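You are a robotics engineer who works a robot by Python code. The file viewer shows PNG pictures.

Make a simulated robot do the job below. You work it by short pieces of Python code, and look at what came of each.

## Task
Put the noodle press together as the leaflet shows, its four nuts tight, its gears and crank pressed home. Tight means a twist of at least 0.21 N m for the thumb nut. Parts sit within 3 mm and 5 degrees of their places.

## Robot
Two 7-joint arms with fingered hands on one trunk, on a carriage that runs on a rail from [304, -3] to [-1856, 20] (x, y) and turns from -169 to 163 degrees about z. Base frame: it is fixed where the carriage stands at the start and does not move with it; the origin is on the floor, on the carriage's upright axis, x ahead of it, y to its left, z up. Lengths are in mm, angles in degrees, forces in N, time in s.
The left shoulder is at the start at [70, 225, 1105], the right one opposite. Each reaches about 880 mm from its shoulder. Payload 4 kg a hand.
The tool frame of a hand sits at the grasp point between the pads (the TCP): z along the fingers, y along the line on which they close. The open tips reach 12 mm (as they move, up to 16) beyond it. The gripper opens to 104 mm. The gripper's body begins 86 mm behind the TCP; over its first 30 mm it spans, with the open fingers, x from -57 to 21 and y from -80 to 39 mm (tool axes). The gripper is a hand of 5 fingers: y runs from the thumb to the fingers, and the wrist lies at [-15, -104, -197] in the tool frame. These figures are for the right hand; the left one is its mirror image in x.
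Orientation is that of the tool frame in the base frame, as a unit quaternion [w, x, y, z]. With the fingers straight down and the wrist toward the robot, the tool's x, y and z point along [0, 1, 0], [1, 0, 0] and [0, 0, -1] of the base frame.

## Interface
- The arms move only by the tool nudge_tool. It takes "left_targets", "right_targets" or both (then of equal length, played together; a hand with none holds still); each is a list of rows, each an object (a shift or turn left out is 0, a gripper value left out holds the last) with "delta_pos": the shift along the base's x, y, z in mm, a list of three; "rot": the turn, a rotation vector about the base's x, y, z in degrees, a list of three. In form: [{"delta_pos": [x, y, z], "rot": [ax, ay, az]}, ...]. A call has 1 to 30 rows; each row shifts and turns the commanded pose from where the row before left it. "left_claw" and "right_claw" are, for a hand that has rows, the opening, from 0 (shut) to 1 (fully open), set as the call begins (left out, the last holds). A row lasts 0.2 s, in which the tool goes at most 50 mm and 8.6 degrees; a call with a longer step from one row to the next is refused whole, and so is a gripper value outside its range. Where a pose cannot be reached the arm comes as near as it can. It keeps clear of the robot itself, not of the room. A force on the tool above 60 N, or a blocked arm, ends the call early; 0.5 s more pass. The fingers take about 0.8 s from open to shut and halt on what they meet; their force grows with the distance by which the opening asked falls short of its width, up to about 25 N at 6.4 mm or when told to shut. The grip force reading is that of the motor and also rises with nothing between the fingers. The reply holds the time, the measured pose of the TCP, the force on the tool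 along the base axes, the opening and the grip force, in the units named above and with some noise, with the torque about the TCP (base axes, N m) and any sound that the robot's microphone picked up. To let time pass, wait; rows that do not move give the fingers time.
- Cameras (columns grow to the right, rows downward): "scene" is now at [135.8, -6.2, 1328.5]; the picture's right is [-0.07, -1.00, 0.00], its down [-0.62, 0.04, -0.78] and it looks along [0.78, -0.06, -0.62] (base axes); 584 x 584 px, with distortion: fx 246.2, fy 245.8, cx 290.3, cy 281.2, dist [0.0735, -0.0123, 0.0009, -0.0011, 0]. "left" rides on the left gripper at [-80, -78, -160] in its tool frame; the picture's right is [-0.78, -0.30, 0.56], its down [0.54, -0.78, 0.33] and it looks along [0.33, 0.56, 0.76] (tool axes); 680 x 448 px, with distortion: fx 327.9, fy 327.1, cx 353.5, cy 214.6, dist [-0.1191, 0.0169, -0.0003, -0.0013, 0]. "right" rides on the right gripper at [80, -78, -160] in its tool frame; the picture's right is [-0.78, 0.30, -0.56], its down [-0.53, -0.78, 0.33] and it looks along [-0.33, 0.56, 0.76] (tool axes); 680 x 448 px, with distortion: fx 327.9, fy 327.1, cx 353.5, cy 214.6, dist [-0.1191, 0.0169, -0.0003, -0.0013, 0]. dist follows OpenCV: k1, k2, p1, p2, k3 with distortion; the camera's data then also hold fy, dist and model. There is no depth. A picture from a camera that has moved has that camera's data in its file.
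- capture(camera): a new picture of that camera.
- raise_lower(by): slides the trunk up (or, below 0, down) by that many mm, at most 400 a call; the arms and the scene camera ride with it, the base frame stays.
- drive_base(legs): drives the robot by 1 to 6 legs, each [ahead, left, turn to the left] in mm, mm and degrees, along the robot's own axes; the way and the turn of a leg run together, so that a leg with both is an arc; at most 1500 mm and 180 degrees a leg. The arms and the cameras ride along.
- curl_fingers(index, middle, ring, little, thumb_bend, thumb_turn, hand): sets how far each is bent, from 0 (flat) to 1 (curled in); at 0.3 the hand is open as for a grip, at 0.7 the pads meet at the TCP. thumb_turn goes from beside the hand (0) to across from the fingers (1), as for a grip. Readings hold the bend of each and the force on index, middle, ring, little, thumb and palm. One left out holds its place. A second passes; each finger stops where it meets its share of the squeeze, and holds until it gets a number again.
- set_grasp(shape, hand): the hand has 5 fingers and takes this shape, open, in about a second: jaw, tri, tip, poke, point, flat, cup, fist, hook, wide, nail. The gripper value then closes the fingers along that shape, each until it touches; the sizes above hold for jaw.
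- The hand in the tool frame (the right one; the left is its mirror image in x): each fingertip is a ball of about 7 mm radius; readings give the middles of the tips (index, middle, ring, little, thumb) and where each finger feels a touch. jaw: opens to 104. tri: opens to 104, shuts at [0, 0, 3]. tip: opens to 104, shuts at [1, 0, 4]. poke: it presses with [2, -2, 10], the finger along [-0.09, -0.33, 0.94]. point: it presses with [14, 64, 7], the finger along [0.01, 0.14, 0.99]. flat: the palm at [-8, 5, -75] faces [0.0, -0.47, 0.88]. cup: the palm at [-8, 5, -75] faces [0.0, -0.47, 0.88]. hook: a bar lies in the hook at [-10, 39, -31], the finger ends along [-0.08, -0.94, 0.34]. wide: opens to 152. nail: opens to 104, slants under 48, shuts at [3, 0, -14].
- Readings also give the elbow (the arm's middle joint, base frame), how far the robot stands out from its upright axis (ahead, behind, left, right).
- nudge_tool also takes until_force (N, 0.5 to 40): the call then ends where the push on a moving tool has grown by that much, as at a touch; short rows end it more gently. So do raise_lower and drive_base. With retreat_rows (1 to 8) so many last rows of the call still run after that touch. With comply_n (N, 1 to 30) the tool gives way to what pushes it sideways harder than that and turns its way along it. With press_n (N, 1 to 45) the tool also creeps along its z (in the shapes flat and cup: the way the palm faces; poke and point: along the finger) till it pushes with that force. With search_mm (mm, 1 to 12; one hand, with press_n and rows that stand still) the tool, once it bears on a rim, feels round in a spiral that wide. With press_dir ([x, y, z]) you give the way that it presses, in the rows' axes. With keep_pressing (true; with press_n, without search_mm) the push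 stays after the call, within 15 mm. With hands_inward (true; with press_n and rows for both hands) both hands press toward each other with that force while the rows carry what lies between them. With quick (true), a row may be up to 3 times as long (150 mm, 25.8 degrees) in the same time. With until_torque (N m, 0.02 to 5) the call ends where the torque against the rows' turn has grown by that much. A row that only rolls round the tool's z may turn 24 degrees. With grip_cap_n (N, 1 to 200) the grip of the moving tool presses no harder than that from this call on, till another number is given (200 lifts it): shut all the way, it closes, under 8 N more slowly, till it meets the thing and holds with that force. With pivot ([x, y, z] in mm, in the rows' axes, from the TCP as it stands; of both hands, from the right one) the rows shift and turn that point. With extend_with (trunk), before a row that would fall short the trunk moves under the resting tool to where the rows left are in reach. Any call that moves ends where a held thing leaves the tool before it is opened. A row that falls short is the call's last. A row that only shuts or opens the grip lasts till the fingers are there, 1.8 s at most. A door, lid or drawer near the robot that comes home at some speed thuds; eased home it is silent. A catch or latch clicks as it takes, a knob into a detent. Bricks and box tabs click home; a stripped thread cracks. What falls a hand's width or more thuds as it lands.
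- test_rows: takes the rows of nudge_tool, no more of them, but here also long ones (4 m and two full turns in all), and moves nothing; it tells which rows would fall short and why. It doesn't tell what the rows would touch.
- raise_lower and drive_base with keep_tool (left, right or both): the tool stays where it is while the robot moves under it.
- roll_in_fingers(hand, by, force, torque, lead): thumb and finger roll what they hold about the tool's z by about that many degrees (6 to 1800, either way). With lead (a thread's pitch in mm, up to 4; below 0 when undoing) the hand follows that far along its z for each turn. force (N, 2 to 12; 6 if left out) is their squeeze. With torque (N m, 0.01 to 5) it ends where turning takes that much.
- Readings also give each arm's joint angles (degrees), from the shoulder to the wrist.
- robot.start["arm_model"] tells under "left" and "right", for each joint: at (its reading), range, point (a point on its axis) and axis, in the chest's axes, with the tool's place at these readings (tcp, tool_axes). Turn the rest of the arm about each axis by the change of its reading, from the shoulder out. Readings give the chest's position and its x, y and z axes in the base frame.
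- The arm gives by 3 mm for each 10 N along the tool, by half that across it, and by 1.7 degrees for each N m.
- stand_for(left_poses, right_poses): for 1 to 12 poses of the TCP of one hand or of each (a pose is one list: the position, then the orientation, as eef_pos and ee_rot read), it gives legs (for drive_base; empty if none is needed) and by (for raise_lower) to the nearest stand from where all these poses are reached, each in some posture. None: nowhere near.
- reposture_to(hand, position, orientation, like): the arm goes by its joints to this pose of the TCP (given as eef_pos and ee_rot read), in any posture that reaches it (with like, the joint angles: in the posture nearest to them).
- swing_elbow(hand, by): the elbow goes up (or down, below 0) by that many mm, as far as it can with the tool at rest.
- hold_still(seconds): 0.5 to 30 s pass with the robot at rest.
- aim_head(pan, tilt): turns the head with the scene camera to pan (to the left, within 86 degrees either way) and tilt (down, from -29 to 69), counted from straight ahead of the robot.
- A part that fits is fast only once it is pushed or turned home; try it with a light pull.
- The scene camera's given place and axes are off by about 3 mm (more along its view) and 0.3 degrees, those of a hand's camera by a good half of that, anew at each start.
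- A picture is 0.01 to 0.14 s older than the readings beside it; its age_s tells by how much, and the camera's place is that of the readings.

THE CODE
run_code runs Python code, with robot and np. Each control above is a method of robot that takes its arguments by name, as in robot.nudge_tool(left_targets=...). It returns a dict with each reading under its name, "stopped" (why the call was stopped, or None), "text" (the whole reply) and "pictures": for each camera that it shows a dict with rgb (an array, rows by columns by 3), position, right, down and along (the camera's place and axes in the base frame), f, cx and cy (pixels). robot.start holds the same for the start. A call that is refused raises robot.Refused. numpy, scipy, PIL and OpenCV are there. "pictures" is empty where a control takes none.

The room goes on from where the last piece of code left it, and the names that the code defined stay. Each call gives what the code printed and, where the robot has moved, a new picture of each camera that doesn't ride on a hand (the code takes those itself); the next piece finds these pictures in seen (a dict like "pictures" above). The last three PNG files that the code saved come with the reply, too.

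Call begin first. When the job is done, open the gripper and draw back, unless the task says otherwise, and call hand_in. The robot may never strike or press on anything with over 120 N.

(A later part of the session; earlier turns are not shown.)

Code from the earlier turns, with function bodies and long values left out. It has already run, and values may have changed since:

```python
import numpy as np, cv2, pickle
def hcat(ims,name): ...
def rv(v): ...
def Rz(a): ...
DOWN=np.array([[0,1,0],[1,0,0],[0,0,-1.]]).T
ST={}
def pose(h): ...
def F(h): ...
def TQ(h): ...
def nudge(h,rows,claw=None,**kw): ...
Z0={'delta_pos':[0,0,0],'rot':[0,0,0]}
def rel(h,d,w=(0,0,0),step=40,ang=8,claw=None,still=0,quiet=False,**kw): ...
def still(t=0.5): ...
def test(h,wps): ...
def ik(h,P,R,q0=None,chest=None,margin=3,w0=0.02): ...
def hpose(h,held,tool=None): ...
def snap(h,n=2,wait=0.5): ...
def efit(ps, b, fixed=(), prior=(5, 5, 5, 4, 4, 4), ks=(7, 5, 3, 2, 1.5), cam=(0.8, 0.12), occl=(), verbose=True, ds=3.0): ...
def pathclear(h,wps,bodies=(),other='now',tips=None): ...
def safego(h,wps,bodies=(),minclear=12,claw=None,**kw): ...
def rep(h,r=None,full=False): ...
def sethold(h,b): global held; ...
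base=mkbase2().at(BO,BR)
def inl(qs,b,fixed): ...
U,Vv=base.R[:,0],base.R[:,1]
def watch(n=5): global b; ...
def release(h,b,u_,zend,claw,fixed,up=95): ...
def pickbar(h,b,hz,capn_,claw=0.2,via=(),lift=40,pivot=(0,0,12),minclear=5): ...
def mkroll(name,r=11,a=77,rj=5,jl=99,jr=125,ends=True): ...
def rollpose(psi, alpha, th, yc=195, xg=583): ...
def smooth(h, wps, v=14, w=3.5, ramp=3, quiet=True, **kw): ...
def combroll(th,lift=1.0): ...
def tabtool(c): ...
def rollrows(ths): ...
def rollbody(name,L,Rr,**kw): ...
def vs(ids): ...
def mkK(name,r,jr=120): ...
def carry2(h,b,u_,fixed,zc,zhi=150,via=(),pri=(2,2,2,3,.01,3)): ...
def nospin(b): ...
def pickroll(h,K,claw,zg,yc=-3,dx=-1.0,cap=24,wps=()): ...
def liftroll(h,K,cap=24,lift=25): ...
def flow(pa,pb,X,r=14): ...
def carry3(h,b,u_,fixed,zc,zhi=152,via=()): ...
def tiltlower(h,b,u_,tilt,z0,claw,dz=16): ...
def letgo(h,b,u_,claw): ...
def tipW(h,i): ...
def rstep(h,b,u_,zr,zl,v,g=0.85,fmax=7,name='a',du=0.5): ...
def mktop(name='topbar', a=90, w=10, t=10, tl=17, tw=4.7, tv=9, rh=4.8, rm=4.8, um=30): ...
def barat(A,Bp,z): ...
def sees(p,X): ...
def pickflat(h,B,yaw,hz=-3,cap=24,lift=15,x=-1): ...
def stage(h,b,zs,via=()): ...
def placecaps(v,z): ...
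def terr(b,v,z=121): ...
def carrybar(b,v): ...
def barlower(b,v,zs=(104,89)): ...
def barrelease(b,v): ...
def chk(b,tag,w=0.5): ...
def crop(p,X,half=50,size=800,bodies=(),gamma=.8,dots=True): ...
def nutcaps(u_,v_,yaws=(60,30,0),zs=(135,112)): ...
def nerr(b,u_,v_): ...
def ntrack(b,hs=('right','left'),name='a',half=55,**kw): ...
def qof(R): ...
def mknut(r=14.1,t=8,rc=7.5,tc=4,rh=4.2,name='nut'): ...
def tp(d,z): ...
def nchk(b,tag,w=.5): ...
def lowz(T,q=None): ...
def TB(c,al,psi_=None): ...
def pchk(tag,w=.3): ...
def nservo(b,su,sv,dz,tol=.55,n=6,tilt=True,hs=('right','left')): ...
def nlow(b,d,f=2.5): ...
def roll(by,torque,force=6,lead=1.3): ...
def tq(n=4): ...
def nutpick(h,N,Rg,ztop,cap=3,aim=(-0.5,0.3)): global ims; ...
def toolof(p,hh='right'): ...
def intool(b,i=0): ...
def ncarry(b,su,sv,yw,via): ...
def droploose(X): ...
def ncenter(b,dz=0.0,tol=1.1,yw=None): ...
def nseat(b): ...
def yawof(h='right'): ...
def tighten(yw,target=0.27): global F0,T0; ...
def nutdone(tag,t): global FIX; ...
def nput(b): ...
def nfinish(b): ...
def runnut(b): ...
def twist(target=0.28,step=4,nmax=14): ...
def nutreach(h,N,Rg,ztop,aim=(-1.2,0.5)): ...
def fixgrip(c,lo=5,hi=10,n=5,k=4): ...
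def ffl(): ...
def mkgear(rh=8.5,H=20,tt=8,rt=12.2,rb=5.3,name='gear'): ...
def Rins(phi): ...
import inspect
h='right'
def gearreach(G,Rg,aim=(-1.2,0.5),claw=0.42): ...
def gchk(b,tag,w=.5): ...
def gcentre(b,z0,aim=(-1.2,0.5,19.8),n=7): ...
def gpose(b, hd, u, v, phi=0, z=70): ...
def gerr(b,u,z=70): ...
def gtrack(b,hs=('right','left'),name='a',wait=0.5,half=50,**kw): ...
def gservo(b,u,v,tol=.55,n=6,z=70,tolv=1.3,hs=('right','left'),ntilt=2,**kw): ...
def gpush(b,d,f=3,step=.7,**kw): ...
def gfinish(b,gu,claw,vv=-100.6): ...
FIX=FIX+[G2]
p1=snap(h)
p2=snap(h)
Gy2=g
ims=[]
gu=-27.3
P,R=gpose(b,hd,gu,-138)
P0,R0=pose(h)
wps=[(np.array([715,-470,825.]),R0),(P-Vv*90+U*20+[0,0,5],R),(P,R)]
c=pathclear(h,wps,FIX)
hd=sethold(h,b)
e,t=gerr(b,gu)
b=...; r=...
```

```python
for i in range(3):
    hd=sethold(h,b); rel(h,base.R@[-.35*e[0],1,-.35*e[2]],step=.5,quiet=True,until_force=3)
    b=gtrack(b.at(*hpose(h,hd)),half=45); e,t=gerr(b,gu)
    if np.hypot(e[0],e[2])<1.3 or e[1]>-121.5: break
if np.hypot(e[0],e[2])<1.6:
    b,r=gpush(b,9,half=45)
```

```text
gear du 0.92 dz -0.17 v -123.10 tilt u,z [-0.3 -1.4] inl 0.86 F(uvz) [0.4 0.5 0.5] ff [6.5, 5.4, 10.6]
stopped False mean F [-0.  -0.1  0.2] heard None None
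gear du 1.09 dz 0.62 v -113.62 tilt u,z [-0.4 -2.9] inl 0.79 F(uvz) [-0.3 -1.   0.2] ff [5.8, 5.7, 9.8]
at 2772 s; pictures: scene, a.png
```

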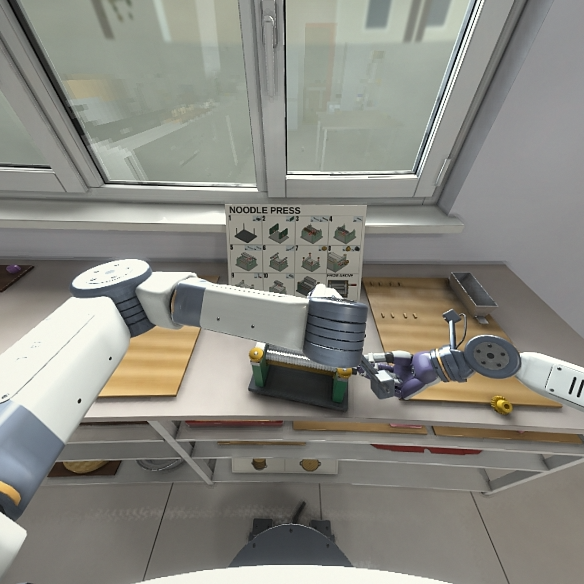

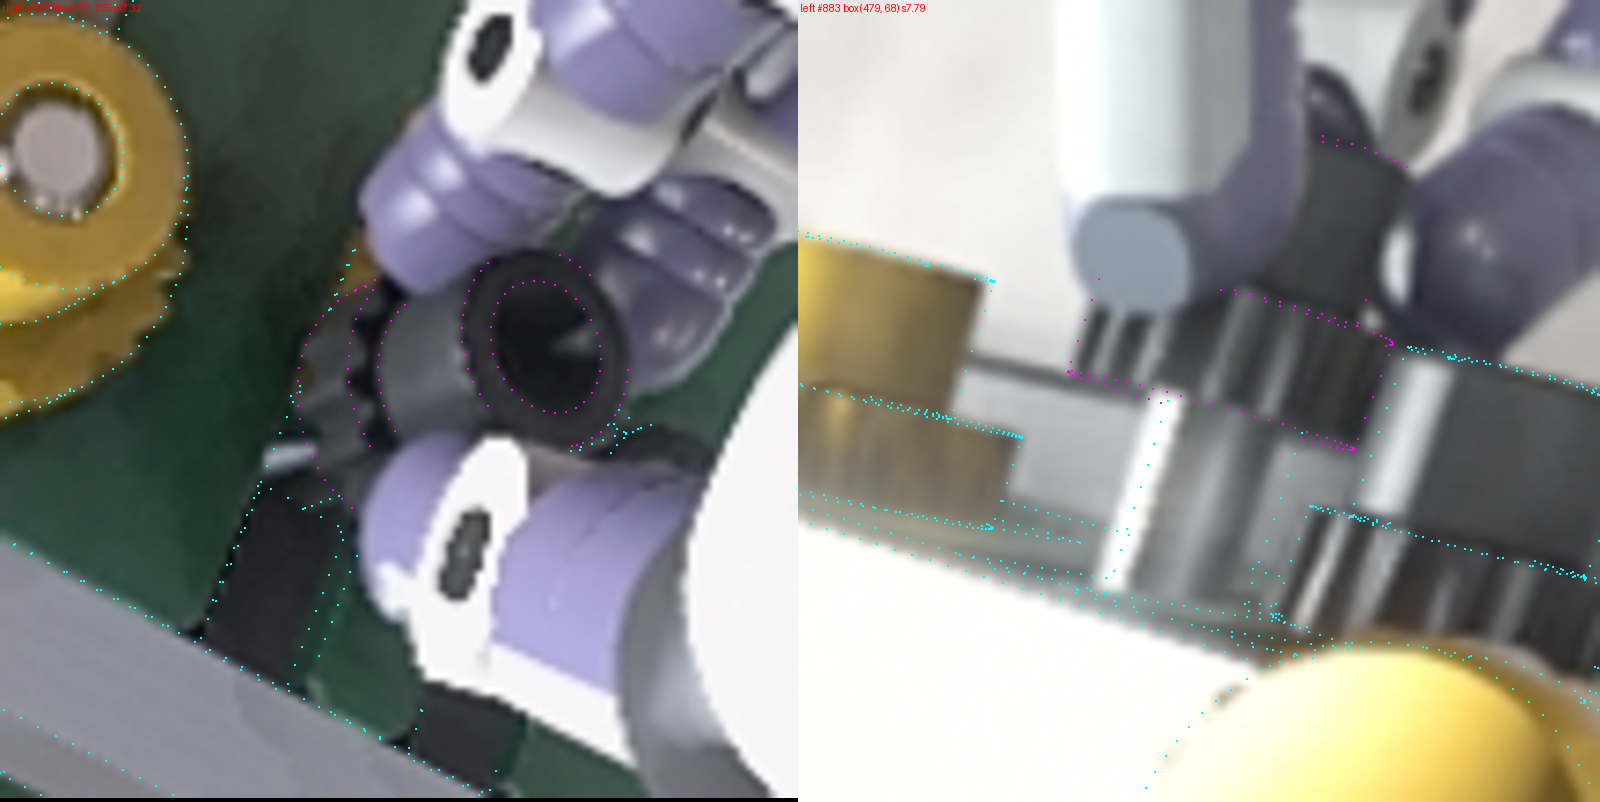

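```python
b,r=gpush(b,15.5,f=4,half=45,minin=0)
print(ST['right_touch'])
```

```text
r P[693.7, -142.1, 828.2] F[-0.9, -0.8, 2.0] T[-0.03, 0.0, -0.02] gap 5.1 ff[7.0, 6.0, 0.0, 0.1, 13.5]
   STOP=stopped in row 21 (right hand) by asked force :: heard: snap
stopped True mean F [-0.4 -0.5  1.4] heard snap None
gear du 0.22 dz 0.67 v -100.45 tilt u,z [ 0.  -1.4] inl 0.74 F(uvz) [-1.2 -1.6  2. ] ff [7.2, 5.0, 10.8]
[[5.6, 4.9, 5.2], [-5.6, 6.6, 9.1], None, None, [-0.3, -9.0, 3.2]]
at 2778 s; pictures: scene, a.png
```

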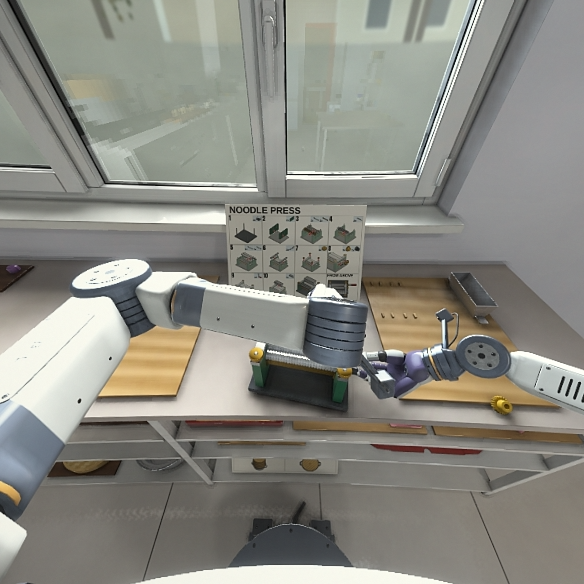

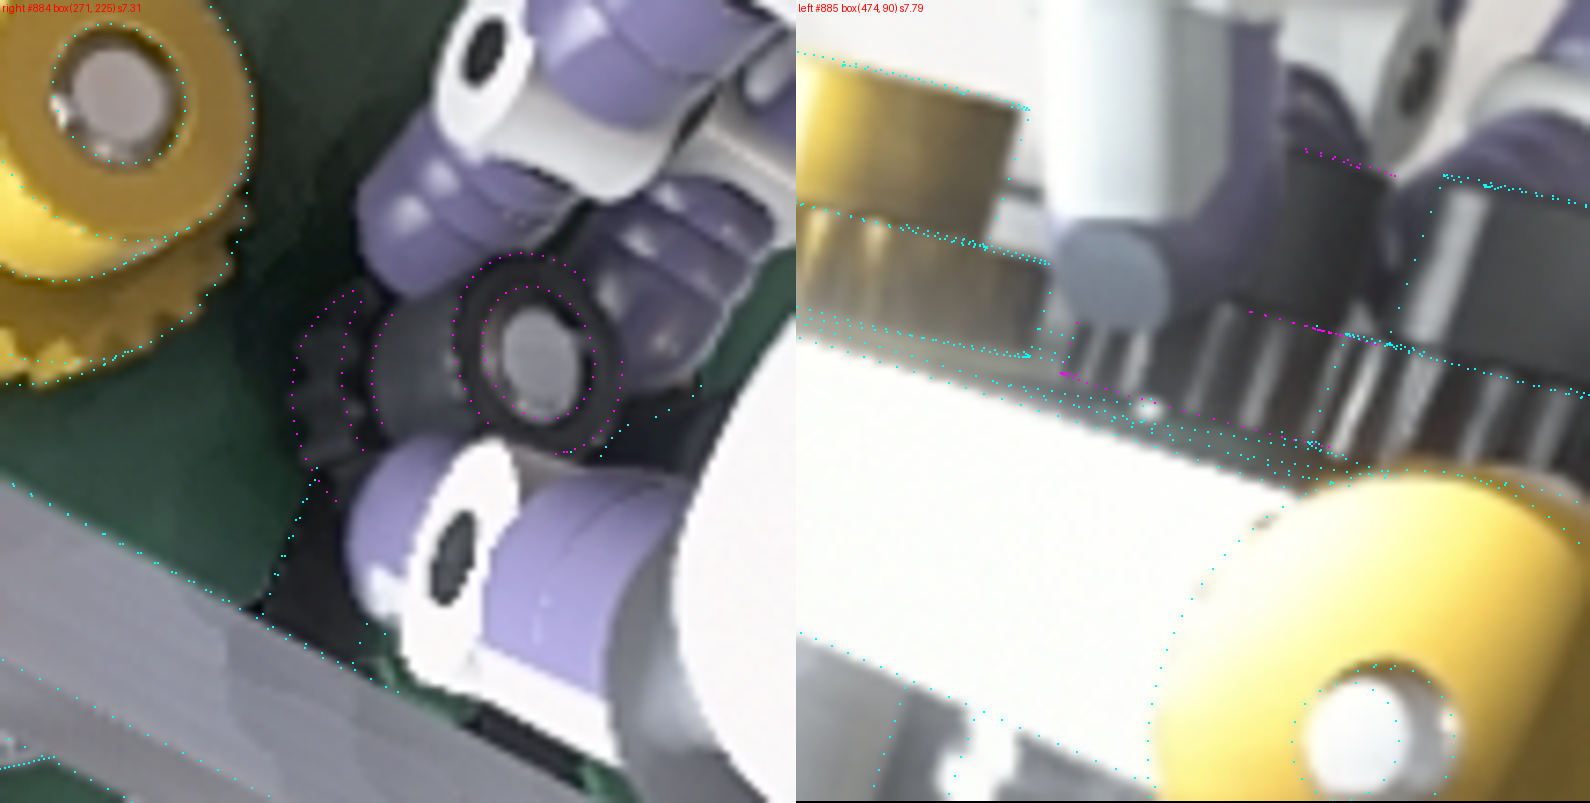

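```python
b=gfinish(b,gu,0.22)
G3=b; G3.name='gear3'; FIX=FIX+[G3]
```

```text
r P[692.6, -147.2, 828.9] F[0.2, -1.3, 2.9] T[0.02, 0.02, 0.0] gap 4.4 ff[7.7, 7.6, 0.0, 0.0, 14.4]
   STOP=stopped in row 10 (right hand) by asked force :: heard: pop
pull True [-0.1 -0.7  2. ] pop
push False [-1.5 -5.4  1.9] None
r P[685.4, -191.6, 827.4] F[-0.1, -0.9, 0.0] T[0.0, 0.0, -0.03] gap 22.7 ff[0.0, 0.0, 0.0, 0.0, 0.0]
gear du -0.21 dz 0.20 v -100.20 tilt u,z [-0.5  0.2] inl 0.76 F(uvz) [ 0.6 -0.2  0.4] ff [0.1, 0.1, 0.1]
at 2789 s; pictures: scene, a.png, b.png
```

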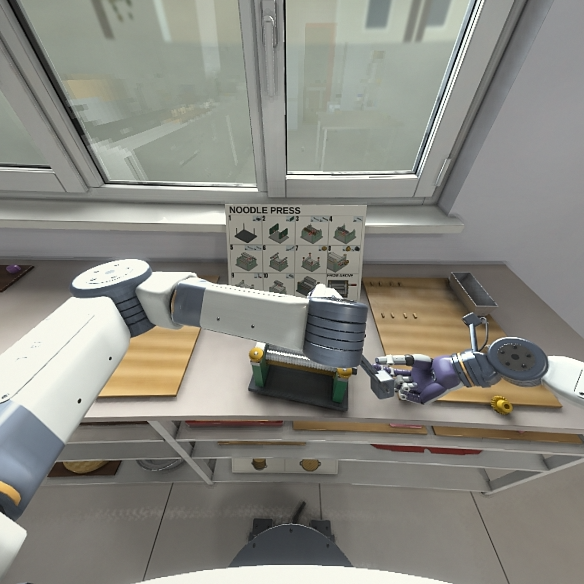

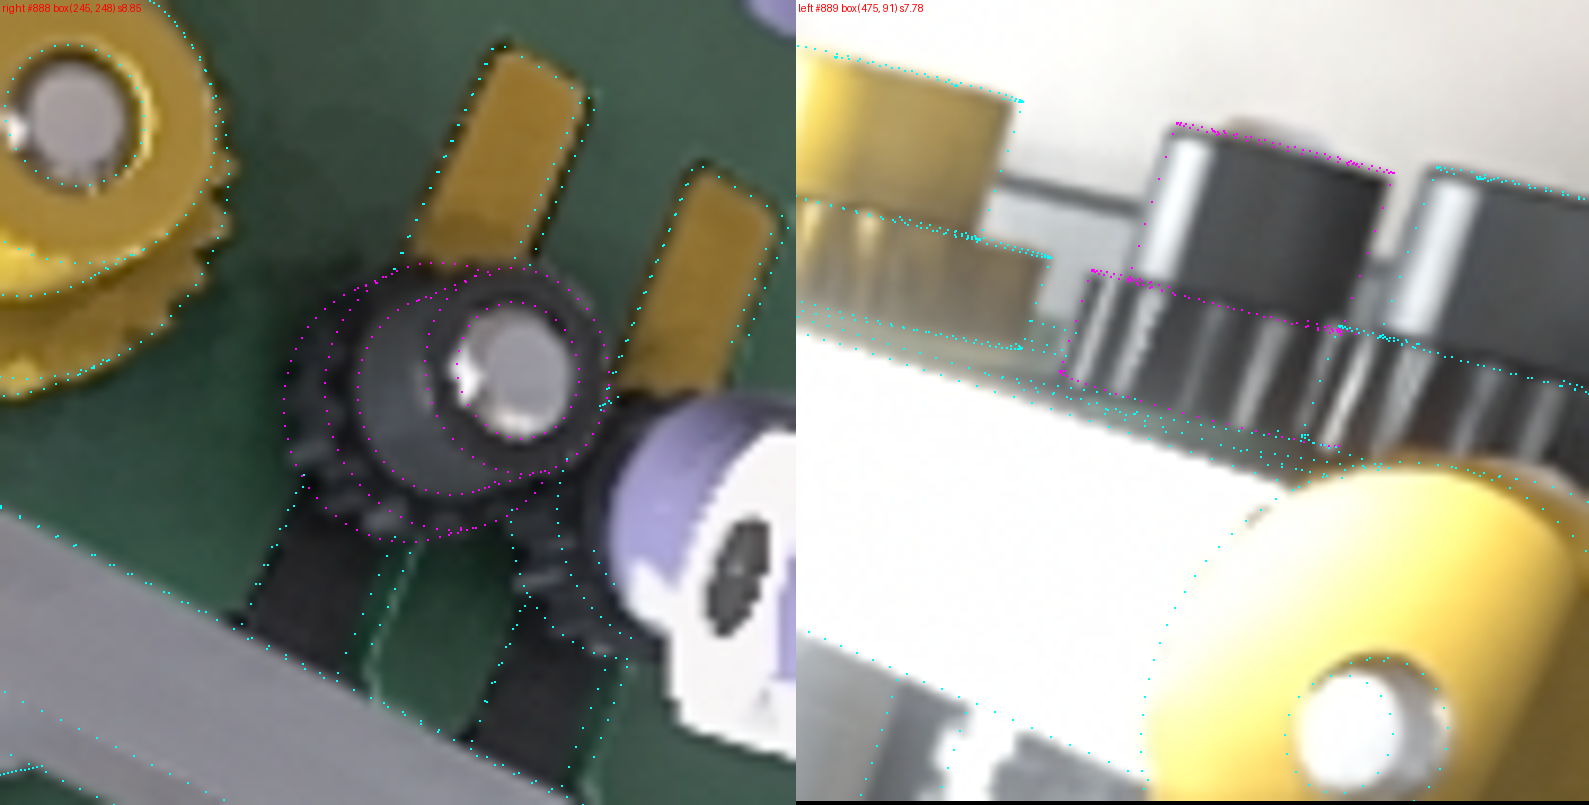

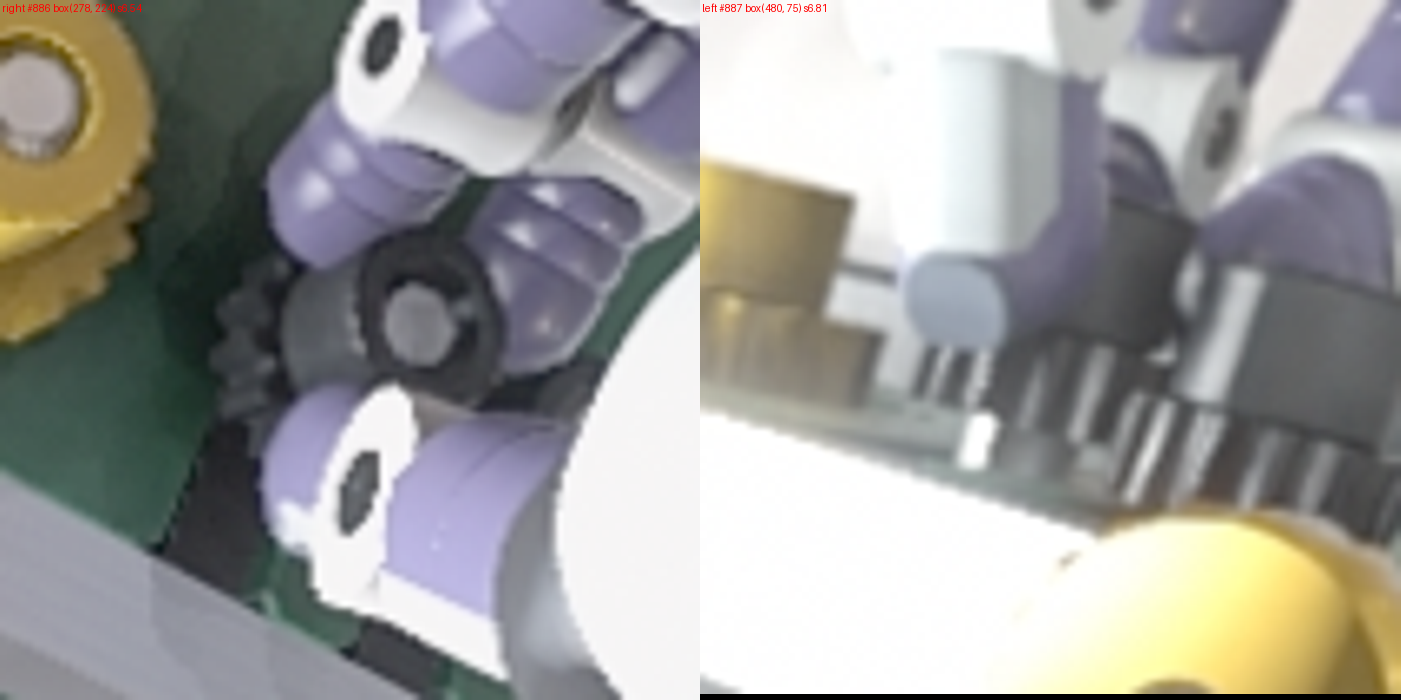

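```python
FIX=[B for B in FIX if B.name!='gear3']
b=G3.at(G3.O,G3.R)
def sidecentre(b,aim=(1.0,0.2,19.3),n=6):
    for i in range(n):
        b=gtrack(b,pri=(.5,.5,.5,.5,.5,.01),minin=0,half=45); e=intool(b)-aim; print('off',np.round(e,1),'%.2f'%b.score,np.round(F(h),1))
        if abs(e[0])<1.0 and abs(e[1])<1.5 and abs(e[2])<1: b.ok=True; return b
        d=e*[.55,.55,.8]
        if e[2]>25: d=np.array([e[0]*.8,e[1]*.8,e[2]-17])
        r=rel(h,pose(h)[1]@d,step=4 if e[2]>25 else 2,quiet=True,until_force=3)
        if r['stopped']: break
    b.ok=False; return b
b=sidecentre(b); print(b.ok)
```

```text
off [ 1.4 -3.4 48.8] 0.79 [ 0.2  0.3 -0.8]
off [ 0.1  0.1 16.4] 0.79 [0.7 0.  0.8]
off [ 1.  -0.1  3.4] 0.76 [ 0.5 -0.2 -0.2]
off [ 0.4 -1.   0.4] 0.71 [-0.2  0.6  0.1]
True
at 2796 s; pictures: scene, a.png
```

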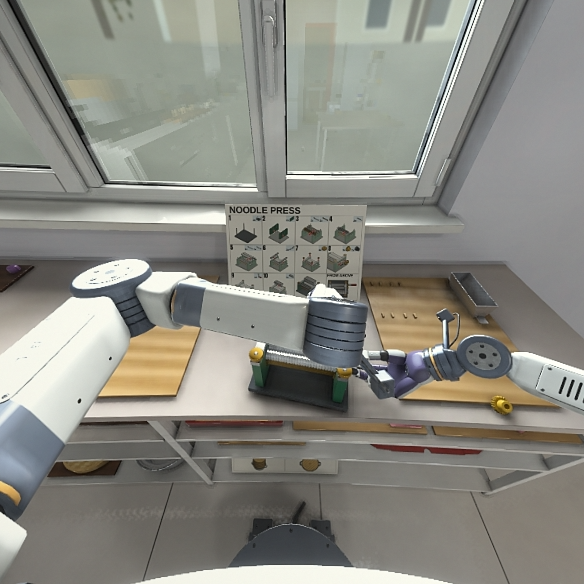

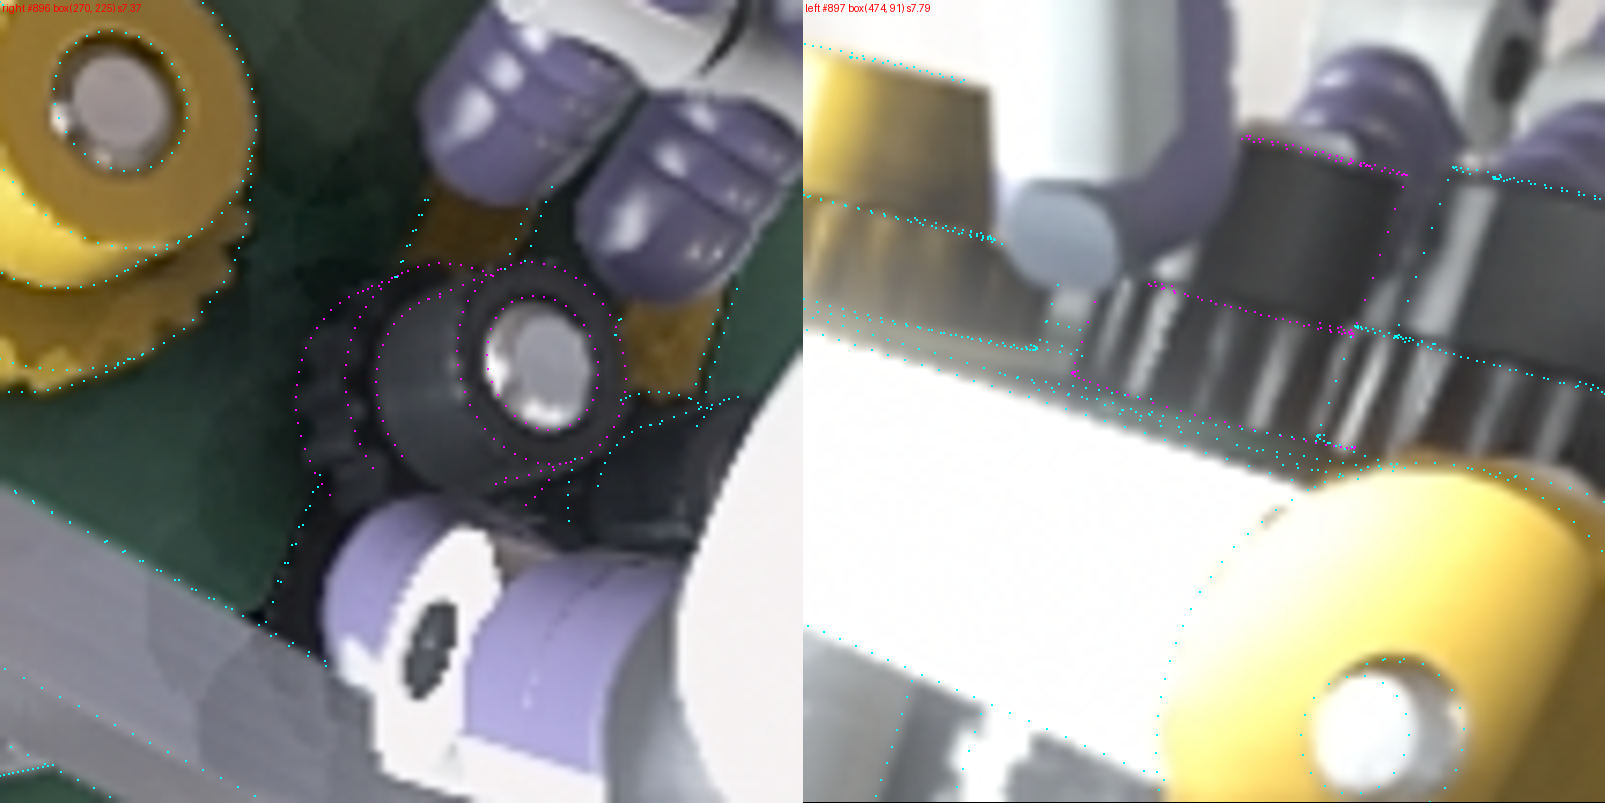

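```python
r=nudge(h,[Z0]*5,claw=0,grip_cap_n=13); rep(h,r); print(ST.pop('heard',None))
b,r=gpush(b,-12,f=3,half=45,minin=0)
```

```text
r P[694.9, -144.6, 828.8] F[-0.4, -1.1, 1.2] T[-0.04, -0.03, 0.04] gap 8.1 ff[3.0, 5.2, 0.1, 0.0, 9.4]
   STOP=None :: heard: snap
snap
r P[692.4, -144.9, 829.4] F[-0.3, -0.1, 0.5] T[-0.07, 0.03, 0.06] gap 6.6 ff[5.7, 8.0, 0.1, 0.0, 10.5]
   STOP=stopped in row 4 (right hand) by asked force :: 
stopped True mean F [-0.5 -0.1 -0.4] heard None None
gear du -1.41 dz 1.70 v -101.99 tilt u,z [-1.6 -0.5] inl 0.67 F(uvz) [-0.5 -0.2  0. ] ff [3.8, 6.3, 8.8]
at 2800 s; pictures: scene, a.png
```

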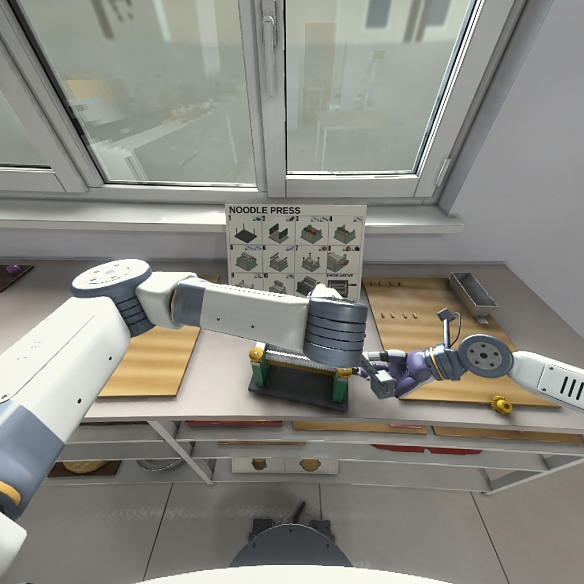

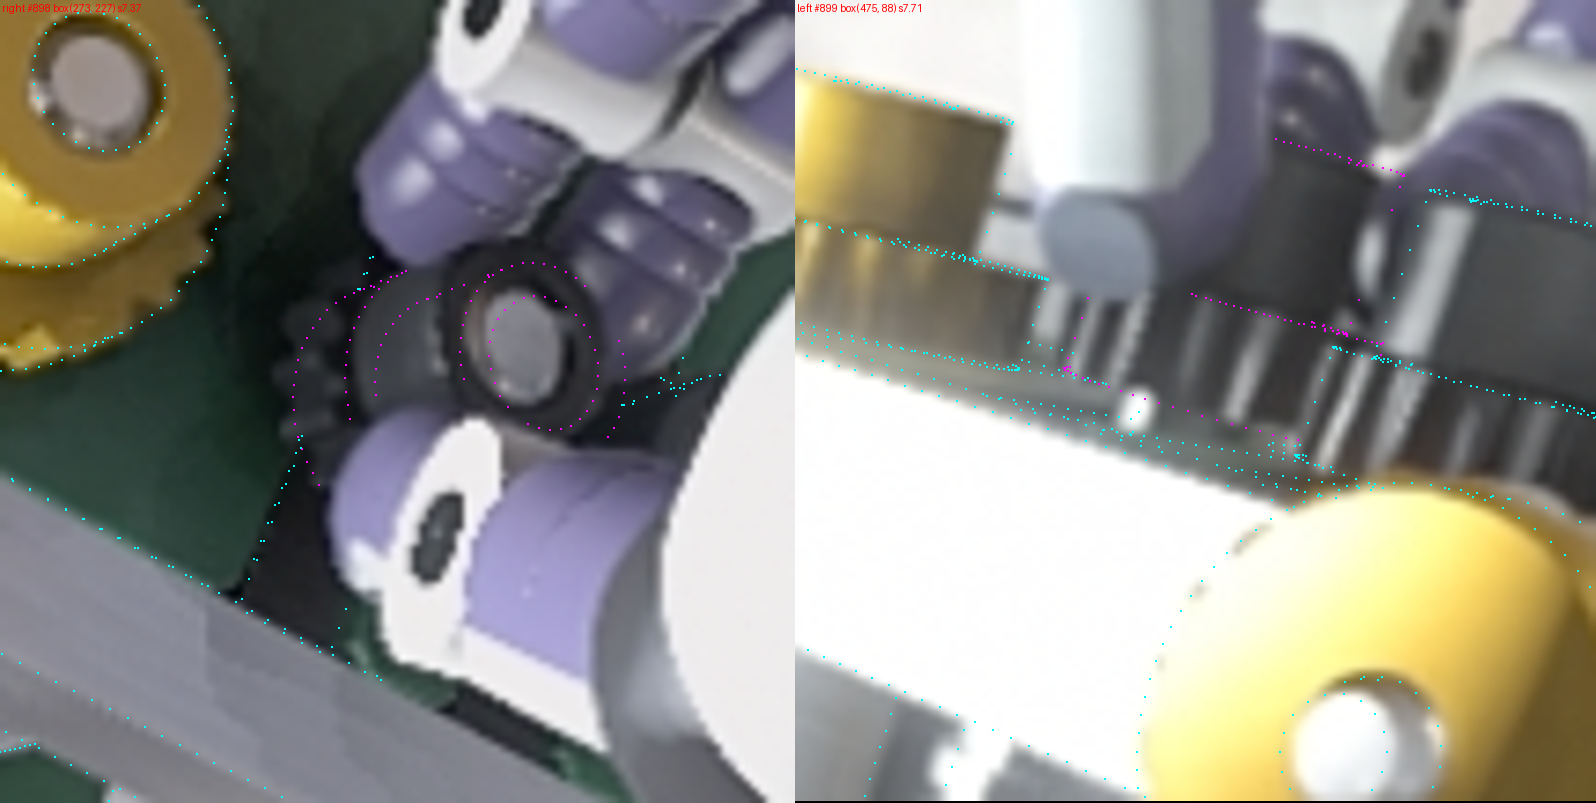

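```python
def grelease(b,gu,claw,vv=-100.8,push=3):
    ST.pop('heard',None)
    if push: r=rel(h,Vv*push,step=.6,until_force=3,quiet=True); still(.5); print('push',bool(r['stopped']),np.round(base.R.T@np.array(ST[h+'_mean force']),1),ST.pop('heard',None))
    nudge(h,[Z0]*4,claw=claw)
    r=rel(h,-Vv*50,step=5,until_force=5); print('heard',ST.pop('heard',None))
    Rb=np.array([U,np.cross(-Vv,U),-Vv]).T
    b=gtrack(b.at(base.W([[gu,vv,70]])[0],Rb),pri=(.7,.7,.7,1,1,.01),minin=0,half=45); gerr(b,gu); return b
b=grelease(b,gu,0.22)
G3=b; G3.name='gear3'; FIX=FIX+[G3]
```

```text
r P[695.0, -143.7, 829.4] F[-0.2, 0.2, -0.2] T[-0.06, 0.01, 0.04] gap 8.2 ff[6.0, 8.9, 0.1, 0.0, 12.7]
   STOP=stopped in row 5 (right hand) by asked force :: 
push True [-1.1 -0.2  0.2] None
r P[685.3, -194.2, 828.4] F[-0.2, 0.3, -0.4] T[-0.01, -0.02, -0.02] gap 22.5 ff[0.1, 0.0, 0.1, 0.0, 0.0]
heard None
gear du 0.37 dz 0.42 v -100.78 tilt u,z [-0.1  0.3] inl 0.77 F(uvz) [ 0.3 -0.4 -0.7] ff [0.1, 0.0, 0.0]
at 2807 s; pictures: scene, a.png
```

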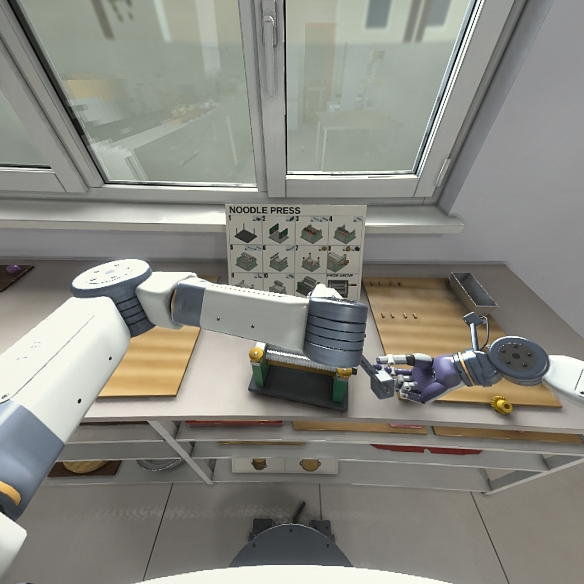

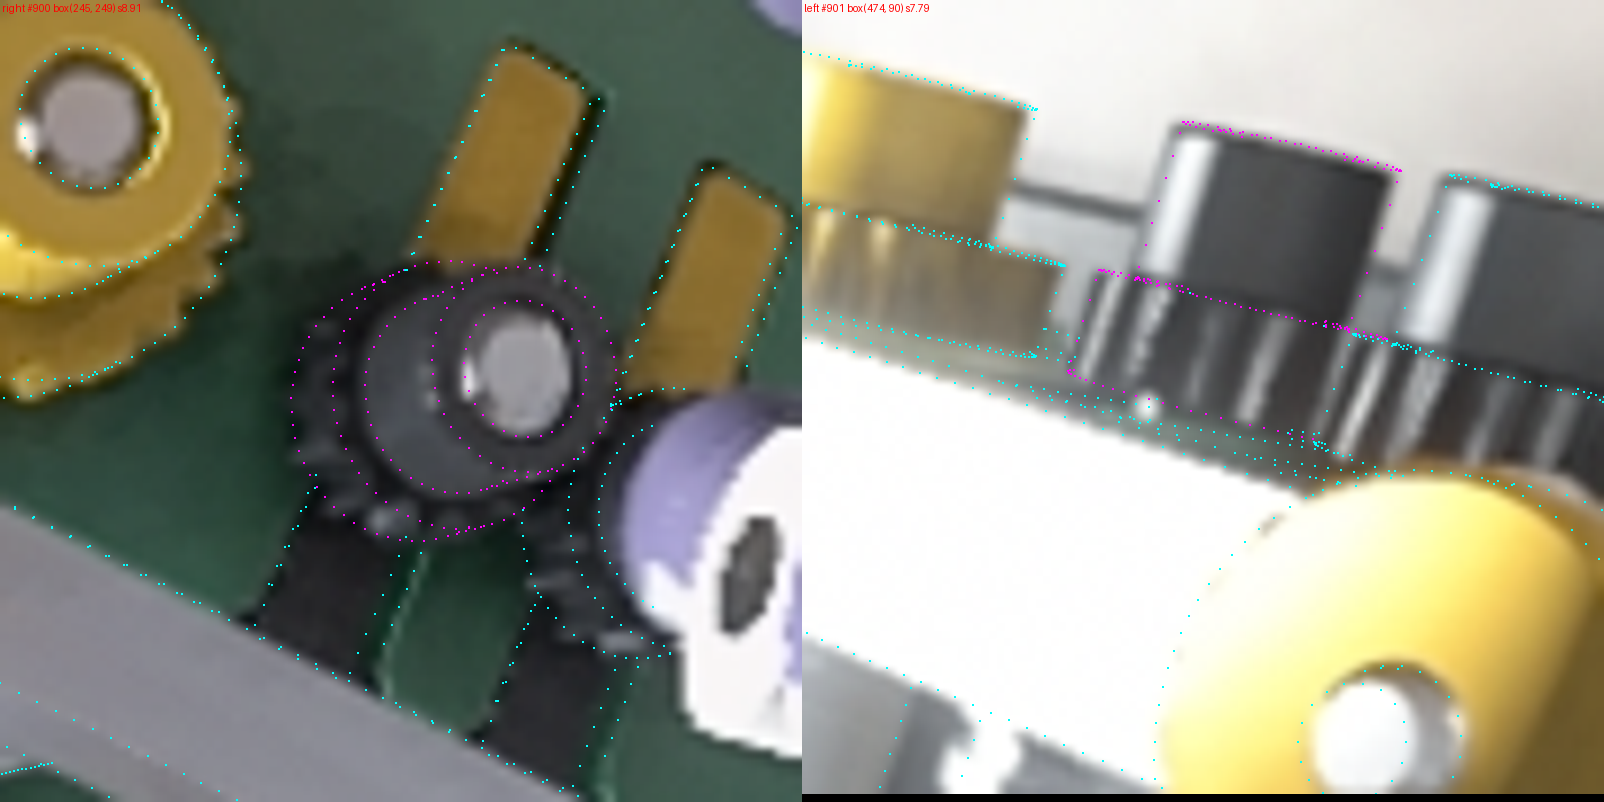

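```python
a=Gy2.R[:,2]; Rt=rv(np.degrees(np.cross([0,0,1],a))/np.linalg.norm(np.cross([0,0,1],a))*np.arccos(a[2])); print(Rt[:,2],a)
P0,R0=pose(h)
for yaw in [50,65,80,90,-60,-80]:
    Rg=Rt@Rz(yaw)@DOWN
    wps=[(P0-Vv*60+[0,0,15],R0),(Gy2.O+a*90,Rg),(Gy2.O+a*20,Rg)]
    print(yaw); pathclear(h,wps,FIX); print(test(h,wps)['text'][:150] if isinstance(test(h,wps),dict) else test(h,wps)[:150])
```

```text
[-0.55 -0.02  0.83] [-0.55 -0.02  0.83]
50
path {'room': 3.2, 'rightparts': -22.7} ikerr 0.0 q [ 121.  127. -142.  109.  132.  -35. -110.]
every row is in reach
right fingertips at the last pose, as now bent (base frame): [[643.0, -435.0, 765.0], [654.0, -447.0, 772.0], [617.0, -478.0, 81
65
path {'room': 5.7, 'rightparts': -21.6} ikerr 121.4 q [ 105.  128. -144.  115.  161.  -25.  169.]
right hand would fall short: row 2, 3 (row 2: joint 5, 7 at its end (1 is at the shoulder); short by 60.0 mm and 46.0 degrees; another posture of the 
80
path {'room': 7.3, 'rightparts': -19.6} ikerr 103.3 q [ 104.  119. -144.  110.  161.  -30.  169.]
right hand would fall short: row 2, 3 (row 2: joint 5, 7 at its end (1 is at the shoulder); short by 51.0 mm and 38.0 degrees; another posture of the 
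90
path {'room': 5.4, 'rightparts': -22.3} ikerr 89.5 q [  96.  112. -138.  107.  161.  -34.  169.]
right hand would fall short: row 2, 3 (row 2: joint 5, 7 at its end (1 is at the shoulder); short by 45.0 mm and 32.0 degrees; another posture of the 
-60
path {'room': 4.3, 'rightparts': -23.1} ikerr 20.0 q [ 30.  93. -89. 133. -21. -74. 163.]
right hand would fall short: row 2 (row 2: joint 4 at its end (1 is at the shoulder); short by 58.0 mm and 28.0 degrees; another posture of the arm re
-80
path {'room': 6.0, 'rightparts': -20.3} ikerr 26.4 q [  78.   92. -130.  135.   -2.  -79.  169.]
right hand would fall short: row 2 (row 2: joint 4 at its end (1 is at the shoulder); short by 59.0 mm and 25.0 degrees; another posture of the arm re
at 2807 s; pictures: scene
```

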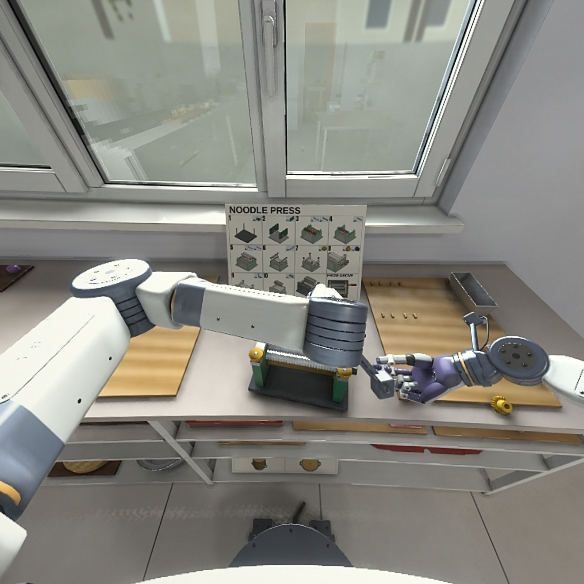

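```python
print(ST['chest position'])
import copy
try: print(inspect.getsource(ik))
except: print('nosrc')
for yaw in [50,65,80]:
    Rg=Rt@Rz(yaw)@DOWN
    wps=[(P0-Vv*60+[0,0,15],R0),(np.array([680,-430,850.]),Rz(0)@DOWN),(np.array([680,-430,850.]),Rz(40)@DOWN),(Gy2.O+a*90,Rg),(Gy2.O+a*20,Rg)]
    print(yaw); pathclear(h,wps,FIX)
    for dx in (0,100,200):
        q=np.array([50,90,-60,110,90,-40,-20.])
        out=[]
        for Pq in (Gy2.O+a*20,Gy2.O+a*70):
            qq,e=ik(h,Pq+[dx,0,0],Rg,q); out.append((np.round(qq).tolist(),round(e,1))); q=qq
        print('   ',dx,out)
```

```text
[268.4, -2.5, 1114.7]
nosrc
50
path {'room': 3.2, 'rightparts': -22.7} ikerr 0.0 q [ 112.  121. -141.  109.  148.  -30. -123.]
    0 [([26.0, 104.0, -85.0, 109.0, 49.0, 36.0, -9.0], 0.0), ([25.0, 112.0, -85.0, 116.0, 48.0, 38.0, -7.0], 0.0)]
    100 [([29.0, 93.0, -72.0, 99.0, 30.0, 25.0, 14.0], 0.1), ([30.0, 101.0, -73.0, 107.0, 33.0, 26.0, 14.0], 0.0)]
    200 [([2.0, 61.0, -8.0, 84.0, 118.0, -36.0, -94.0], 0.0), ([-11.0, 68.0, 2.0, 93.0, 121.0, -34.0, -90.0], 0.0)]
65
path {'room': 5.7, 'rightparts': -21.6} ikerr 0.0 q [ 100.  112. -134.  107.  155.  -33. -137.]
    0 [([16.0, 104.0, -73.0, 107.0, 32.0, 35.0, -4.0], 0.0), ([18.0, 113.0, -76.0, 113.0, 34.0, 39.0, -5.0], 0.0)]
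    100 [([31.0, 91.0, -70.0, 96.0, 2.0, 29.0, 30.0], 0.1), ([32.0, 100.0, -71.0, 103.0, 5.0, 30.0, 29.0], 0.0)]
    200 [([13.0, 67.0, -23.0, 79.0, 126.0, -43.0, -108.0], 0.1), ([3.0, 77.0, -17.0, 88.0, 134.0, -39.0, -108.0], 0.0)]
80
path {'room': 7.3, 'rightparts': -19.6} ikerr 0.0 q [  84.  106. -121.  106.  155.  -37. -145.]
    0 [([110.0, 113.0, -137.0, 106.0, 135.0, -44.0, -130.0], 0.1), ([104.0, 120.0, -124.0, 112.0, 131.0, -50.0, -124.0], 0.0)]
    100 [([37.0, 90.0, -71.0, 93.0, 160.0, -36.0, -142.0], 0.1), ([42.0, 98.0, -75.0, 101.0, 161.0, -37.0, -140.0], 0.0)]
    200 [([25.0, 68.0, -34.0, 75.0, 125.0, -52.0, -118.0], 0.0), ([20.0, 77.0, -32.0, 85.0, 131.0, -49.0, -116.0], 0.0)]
at 2807 s; pictures: none, as the robot has not moved
```

```python
for yaw in [-40,-25,-10,10,25,40]:
    Rg=Rt@Rz(yaw)@DOWN
    wps=[(P0-Vv*60+[0,0,15],R0),(np.array([680,-430,850.]),Rz(-10)@DOWN),(Gy2.O+a*70,Rg),(Gy2.O+a*20,Rg)]
    print(yaw); pathclear(h,wps,FIX)
    wps+=[(Gy2.O+a*40+[0,0,20],Rg),(np.array([720,-420,830.]),Rz(-10)@DOWN),(base.W([[47,-260,70]])[0],Rins(0)),(base.W([[47,-160,70]])[0],Rins(0))]
    pathclear(h,wps,FIX)
    t=test(h,wps[:4]); print('   ',(t['text'] if isinstance(t,dict) else t)[:120].replace('\n',' '))
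```

```text
-40
path {'room': 1.4, 'rightparts': -22.1} ikerr 0.0 q [  64.   98. -126.  130.  -39.  -64.  154.]
path {'room': 1.4, 'rightparts': -22.1, 'roller2': 12.8, 'roller': 36.1, 'gear1': 32.5, 'base': 56.8, 'plate': 47.5, 'scraper': 49.1, 'topbarR': 48.2, 'nutRR': 54.1} ikerr 0.0 q [ 59.  71. -84. 103. 131. -42. 101.]
    every row is in reach right fingertips at the last pose, as now bent (base frame): [[655.0, -461.0, 773.0], [646.0, -475
-25
path {'room': -0.2, 'rightparts': -19.5} ikerr 0.0 q [  85.  105. -144.  127.  -52.  -50.  146.]
path {'room': -0.2, 'rightparts': -19.5, 'roller2': 12.8, 'roller': 36.1, 'gear1': 32.5, 'base': 56.8, 'plate': 47.5, 'scraper': 49.1, 'topbarR': 48.2, 'nutRR': 54.1} ikerr 0.0 q [ 66.  71. -92. 103. 135. -40.  98.]
    every row is in reach right fingertips at the last pose, as now bent (base frame): [[656.0, -456.0, 773.0], [650.0, -472
-10
path {'room': -1.0, 'rightparts': -17.3} ikerr 0.1 q [  88.  109. -144.  123.  -66.  -38.  145.]
path {'room': -1.0, 'rightparts': -17.3, 'roller2': 12.8, 'roller': 36.1, 'gear1': 32.5, 'base': 56.8, 'plate': 47.5, 'scraper': 49.1, 'topbarR': 48.2, 'nutRR': 54.1} ikerr 0.1 q [ 59.  71. -84. 103. 131. -42. 101.]
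    every row is in reach right fingertips at the last pose, as now bent (base frame): [[655.0, -450.0, 773.0], [653.0, -468
10
path {'room': -0.9, 'rightparts': -16.5} ikerr 0.1 q [  96.  115. -144.  118.   81.   22.  -22.]
path {'room': -0.9, 'rightparts': -16.5, 'roller2': 12.8, 'roller': 36.1, 'gear1': 32.5, 'base': 56.8, 'plate': 47.5, 'scraper': 49.1, 'topbarR': 48.2, 'nutRR': 54.1} ikerr 25.9 q [-63. 119.  27. 110. 161. -26.  84.]
    every row is in reach right fingertips at the last pose, as now bent (base frame): [[652.0, -444.0, 771.0], [655.0, -461
25
path {'room': 0.1, 'rightparts': -18.4} ikerr 0.2 q [ 106.  121. -144.  114.   16.   15.   28.]
path {'room': 0.1, 'rightparts': -18.4, 'roller2': 12.8, 'roller': 36.1, 'gear1': 32.5, 'base': 56.8, 'plate': 47.5, 'scraper': 49.1, 'topbarR': 48.2, 'nutRR': 54.1} ikerr 0.2 q [  86.   69. -117.  103.  147.  -36.   89.]
    every row is in reach right fingertips at the last pose, as now bent (base frame): [[649.0, -439.0, 769.0], [656.0, -456
40
path {'room': 1.8, 'rightparts': -20.9} ikerr 0.0 q [ 101.  116. -140.  111.    1.   22.   35.]
path {'room': 1.8, 'rightparts': -20.9, 'roller2': 12.8, 'roller': 36.1, 'gear1': 32.5, 'base': 56.8, 'plate': 47.5, 'scraper': 49.1, 'topbarR': 48.2, 'nutRR': 54.1} ikerr 0.0 q [ 66.  71. -93. 103. 135. -40.  98.]
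    every row is in reach right fingertips at the last pose, as now bent (base frame): [[645.0, -437.0, 767.0], [655.0, -450
at 2807 s; pictures: scene
```

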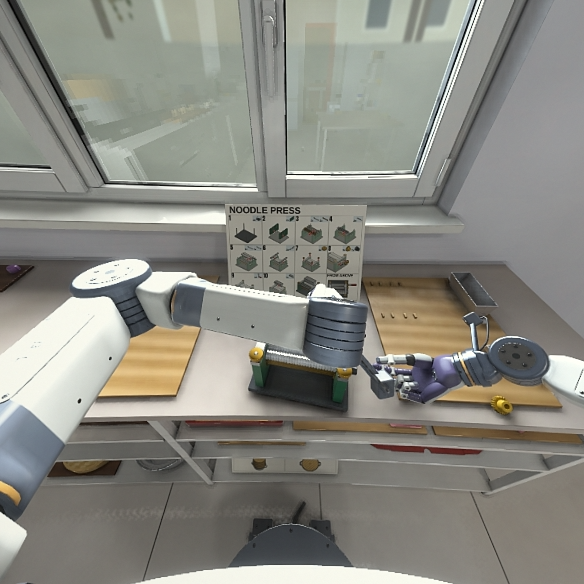

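```python
Rg=Rt@Rz(-38)@DOWN
r=safego(h,[(P0-Vv*60+[0,0,15],R0),(np.array([680,-430,850.]),Rz(-10)@DOWN),(Gy2.O+a*70,Rg)],FIX,minclear=10,claw=0.36); rep(h,r); print(ST['right_joint angles'])
p3=snap(h)
g,qs=efit([p1,p2,p3],Gy2,[],prior=(3,3,3,6,6,.01),cam=(.3,.05)); print(g.O,g.R[:,2],inl(qs,g,[]))
hcat([crop(q,g.O+[0,0,8],45,600,[g]) for q in qs],'a')
```

```text
path {'room': 45.7, 'rightparts': 20.7} ikerr 0.0 q [  65.  110. -125.  137.  -41.  -57.  149.]
r P[608.6, -455.5, 803.5] F[-0.9, 0.2, 0.2] T[-0.01, -0.03, 0.01] gap 35.9 ff[0.0, 0.0, 0.0, 0.1, 0.0]
[62.5, 108.8, -122.7, 137.7, -41.5, -58.3, 150.0]
efit d [-0.19 -0.24 -0.25  0.14 -0.05 -0.  ] sd [0.36 0.36 0.61 0.8  0.82 0.01] inl 357/464 fixed 0/0 cam [[-0.0, 0.1, -0.0, -0.0, -0.0, -0.0], [0.1, -0.1, 0.0, 0.0, 0.0, -0.0], [-0.2, 0.0, -0.0, -0.0, -0.0, 0.0]]
[ 646.55 -456.53  746.8 ] [-0.56 -0.02  0.83] 0.8362068965517241
at 2813 s; pictures: scene, a.png
```

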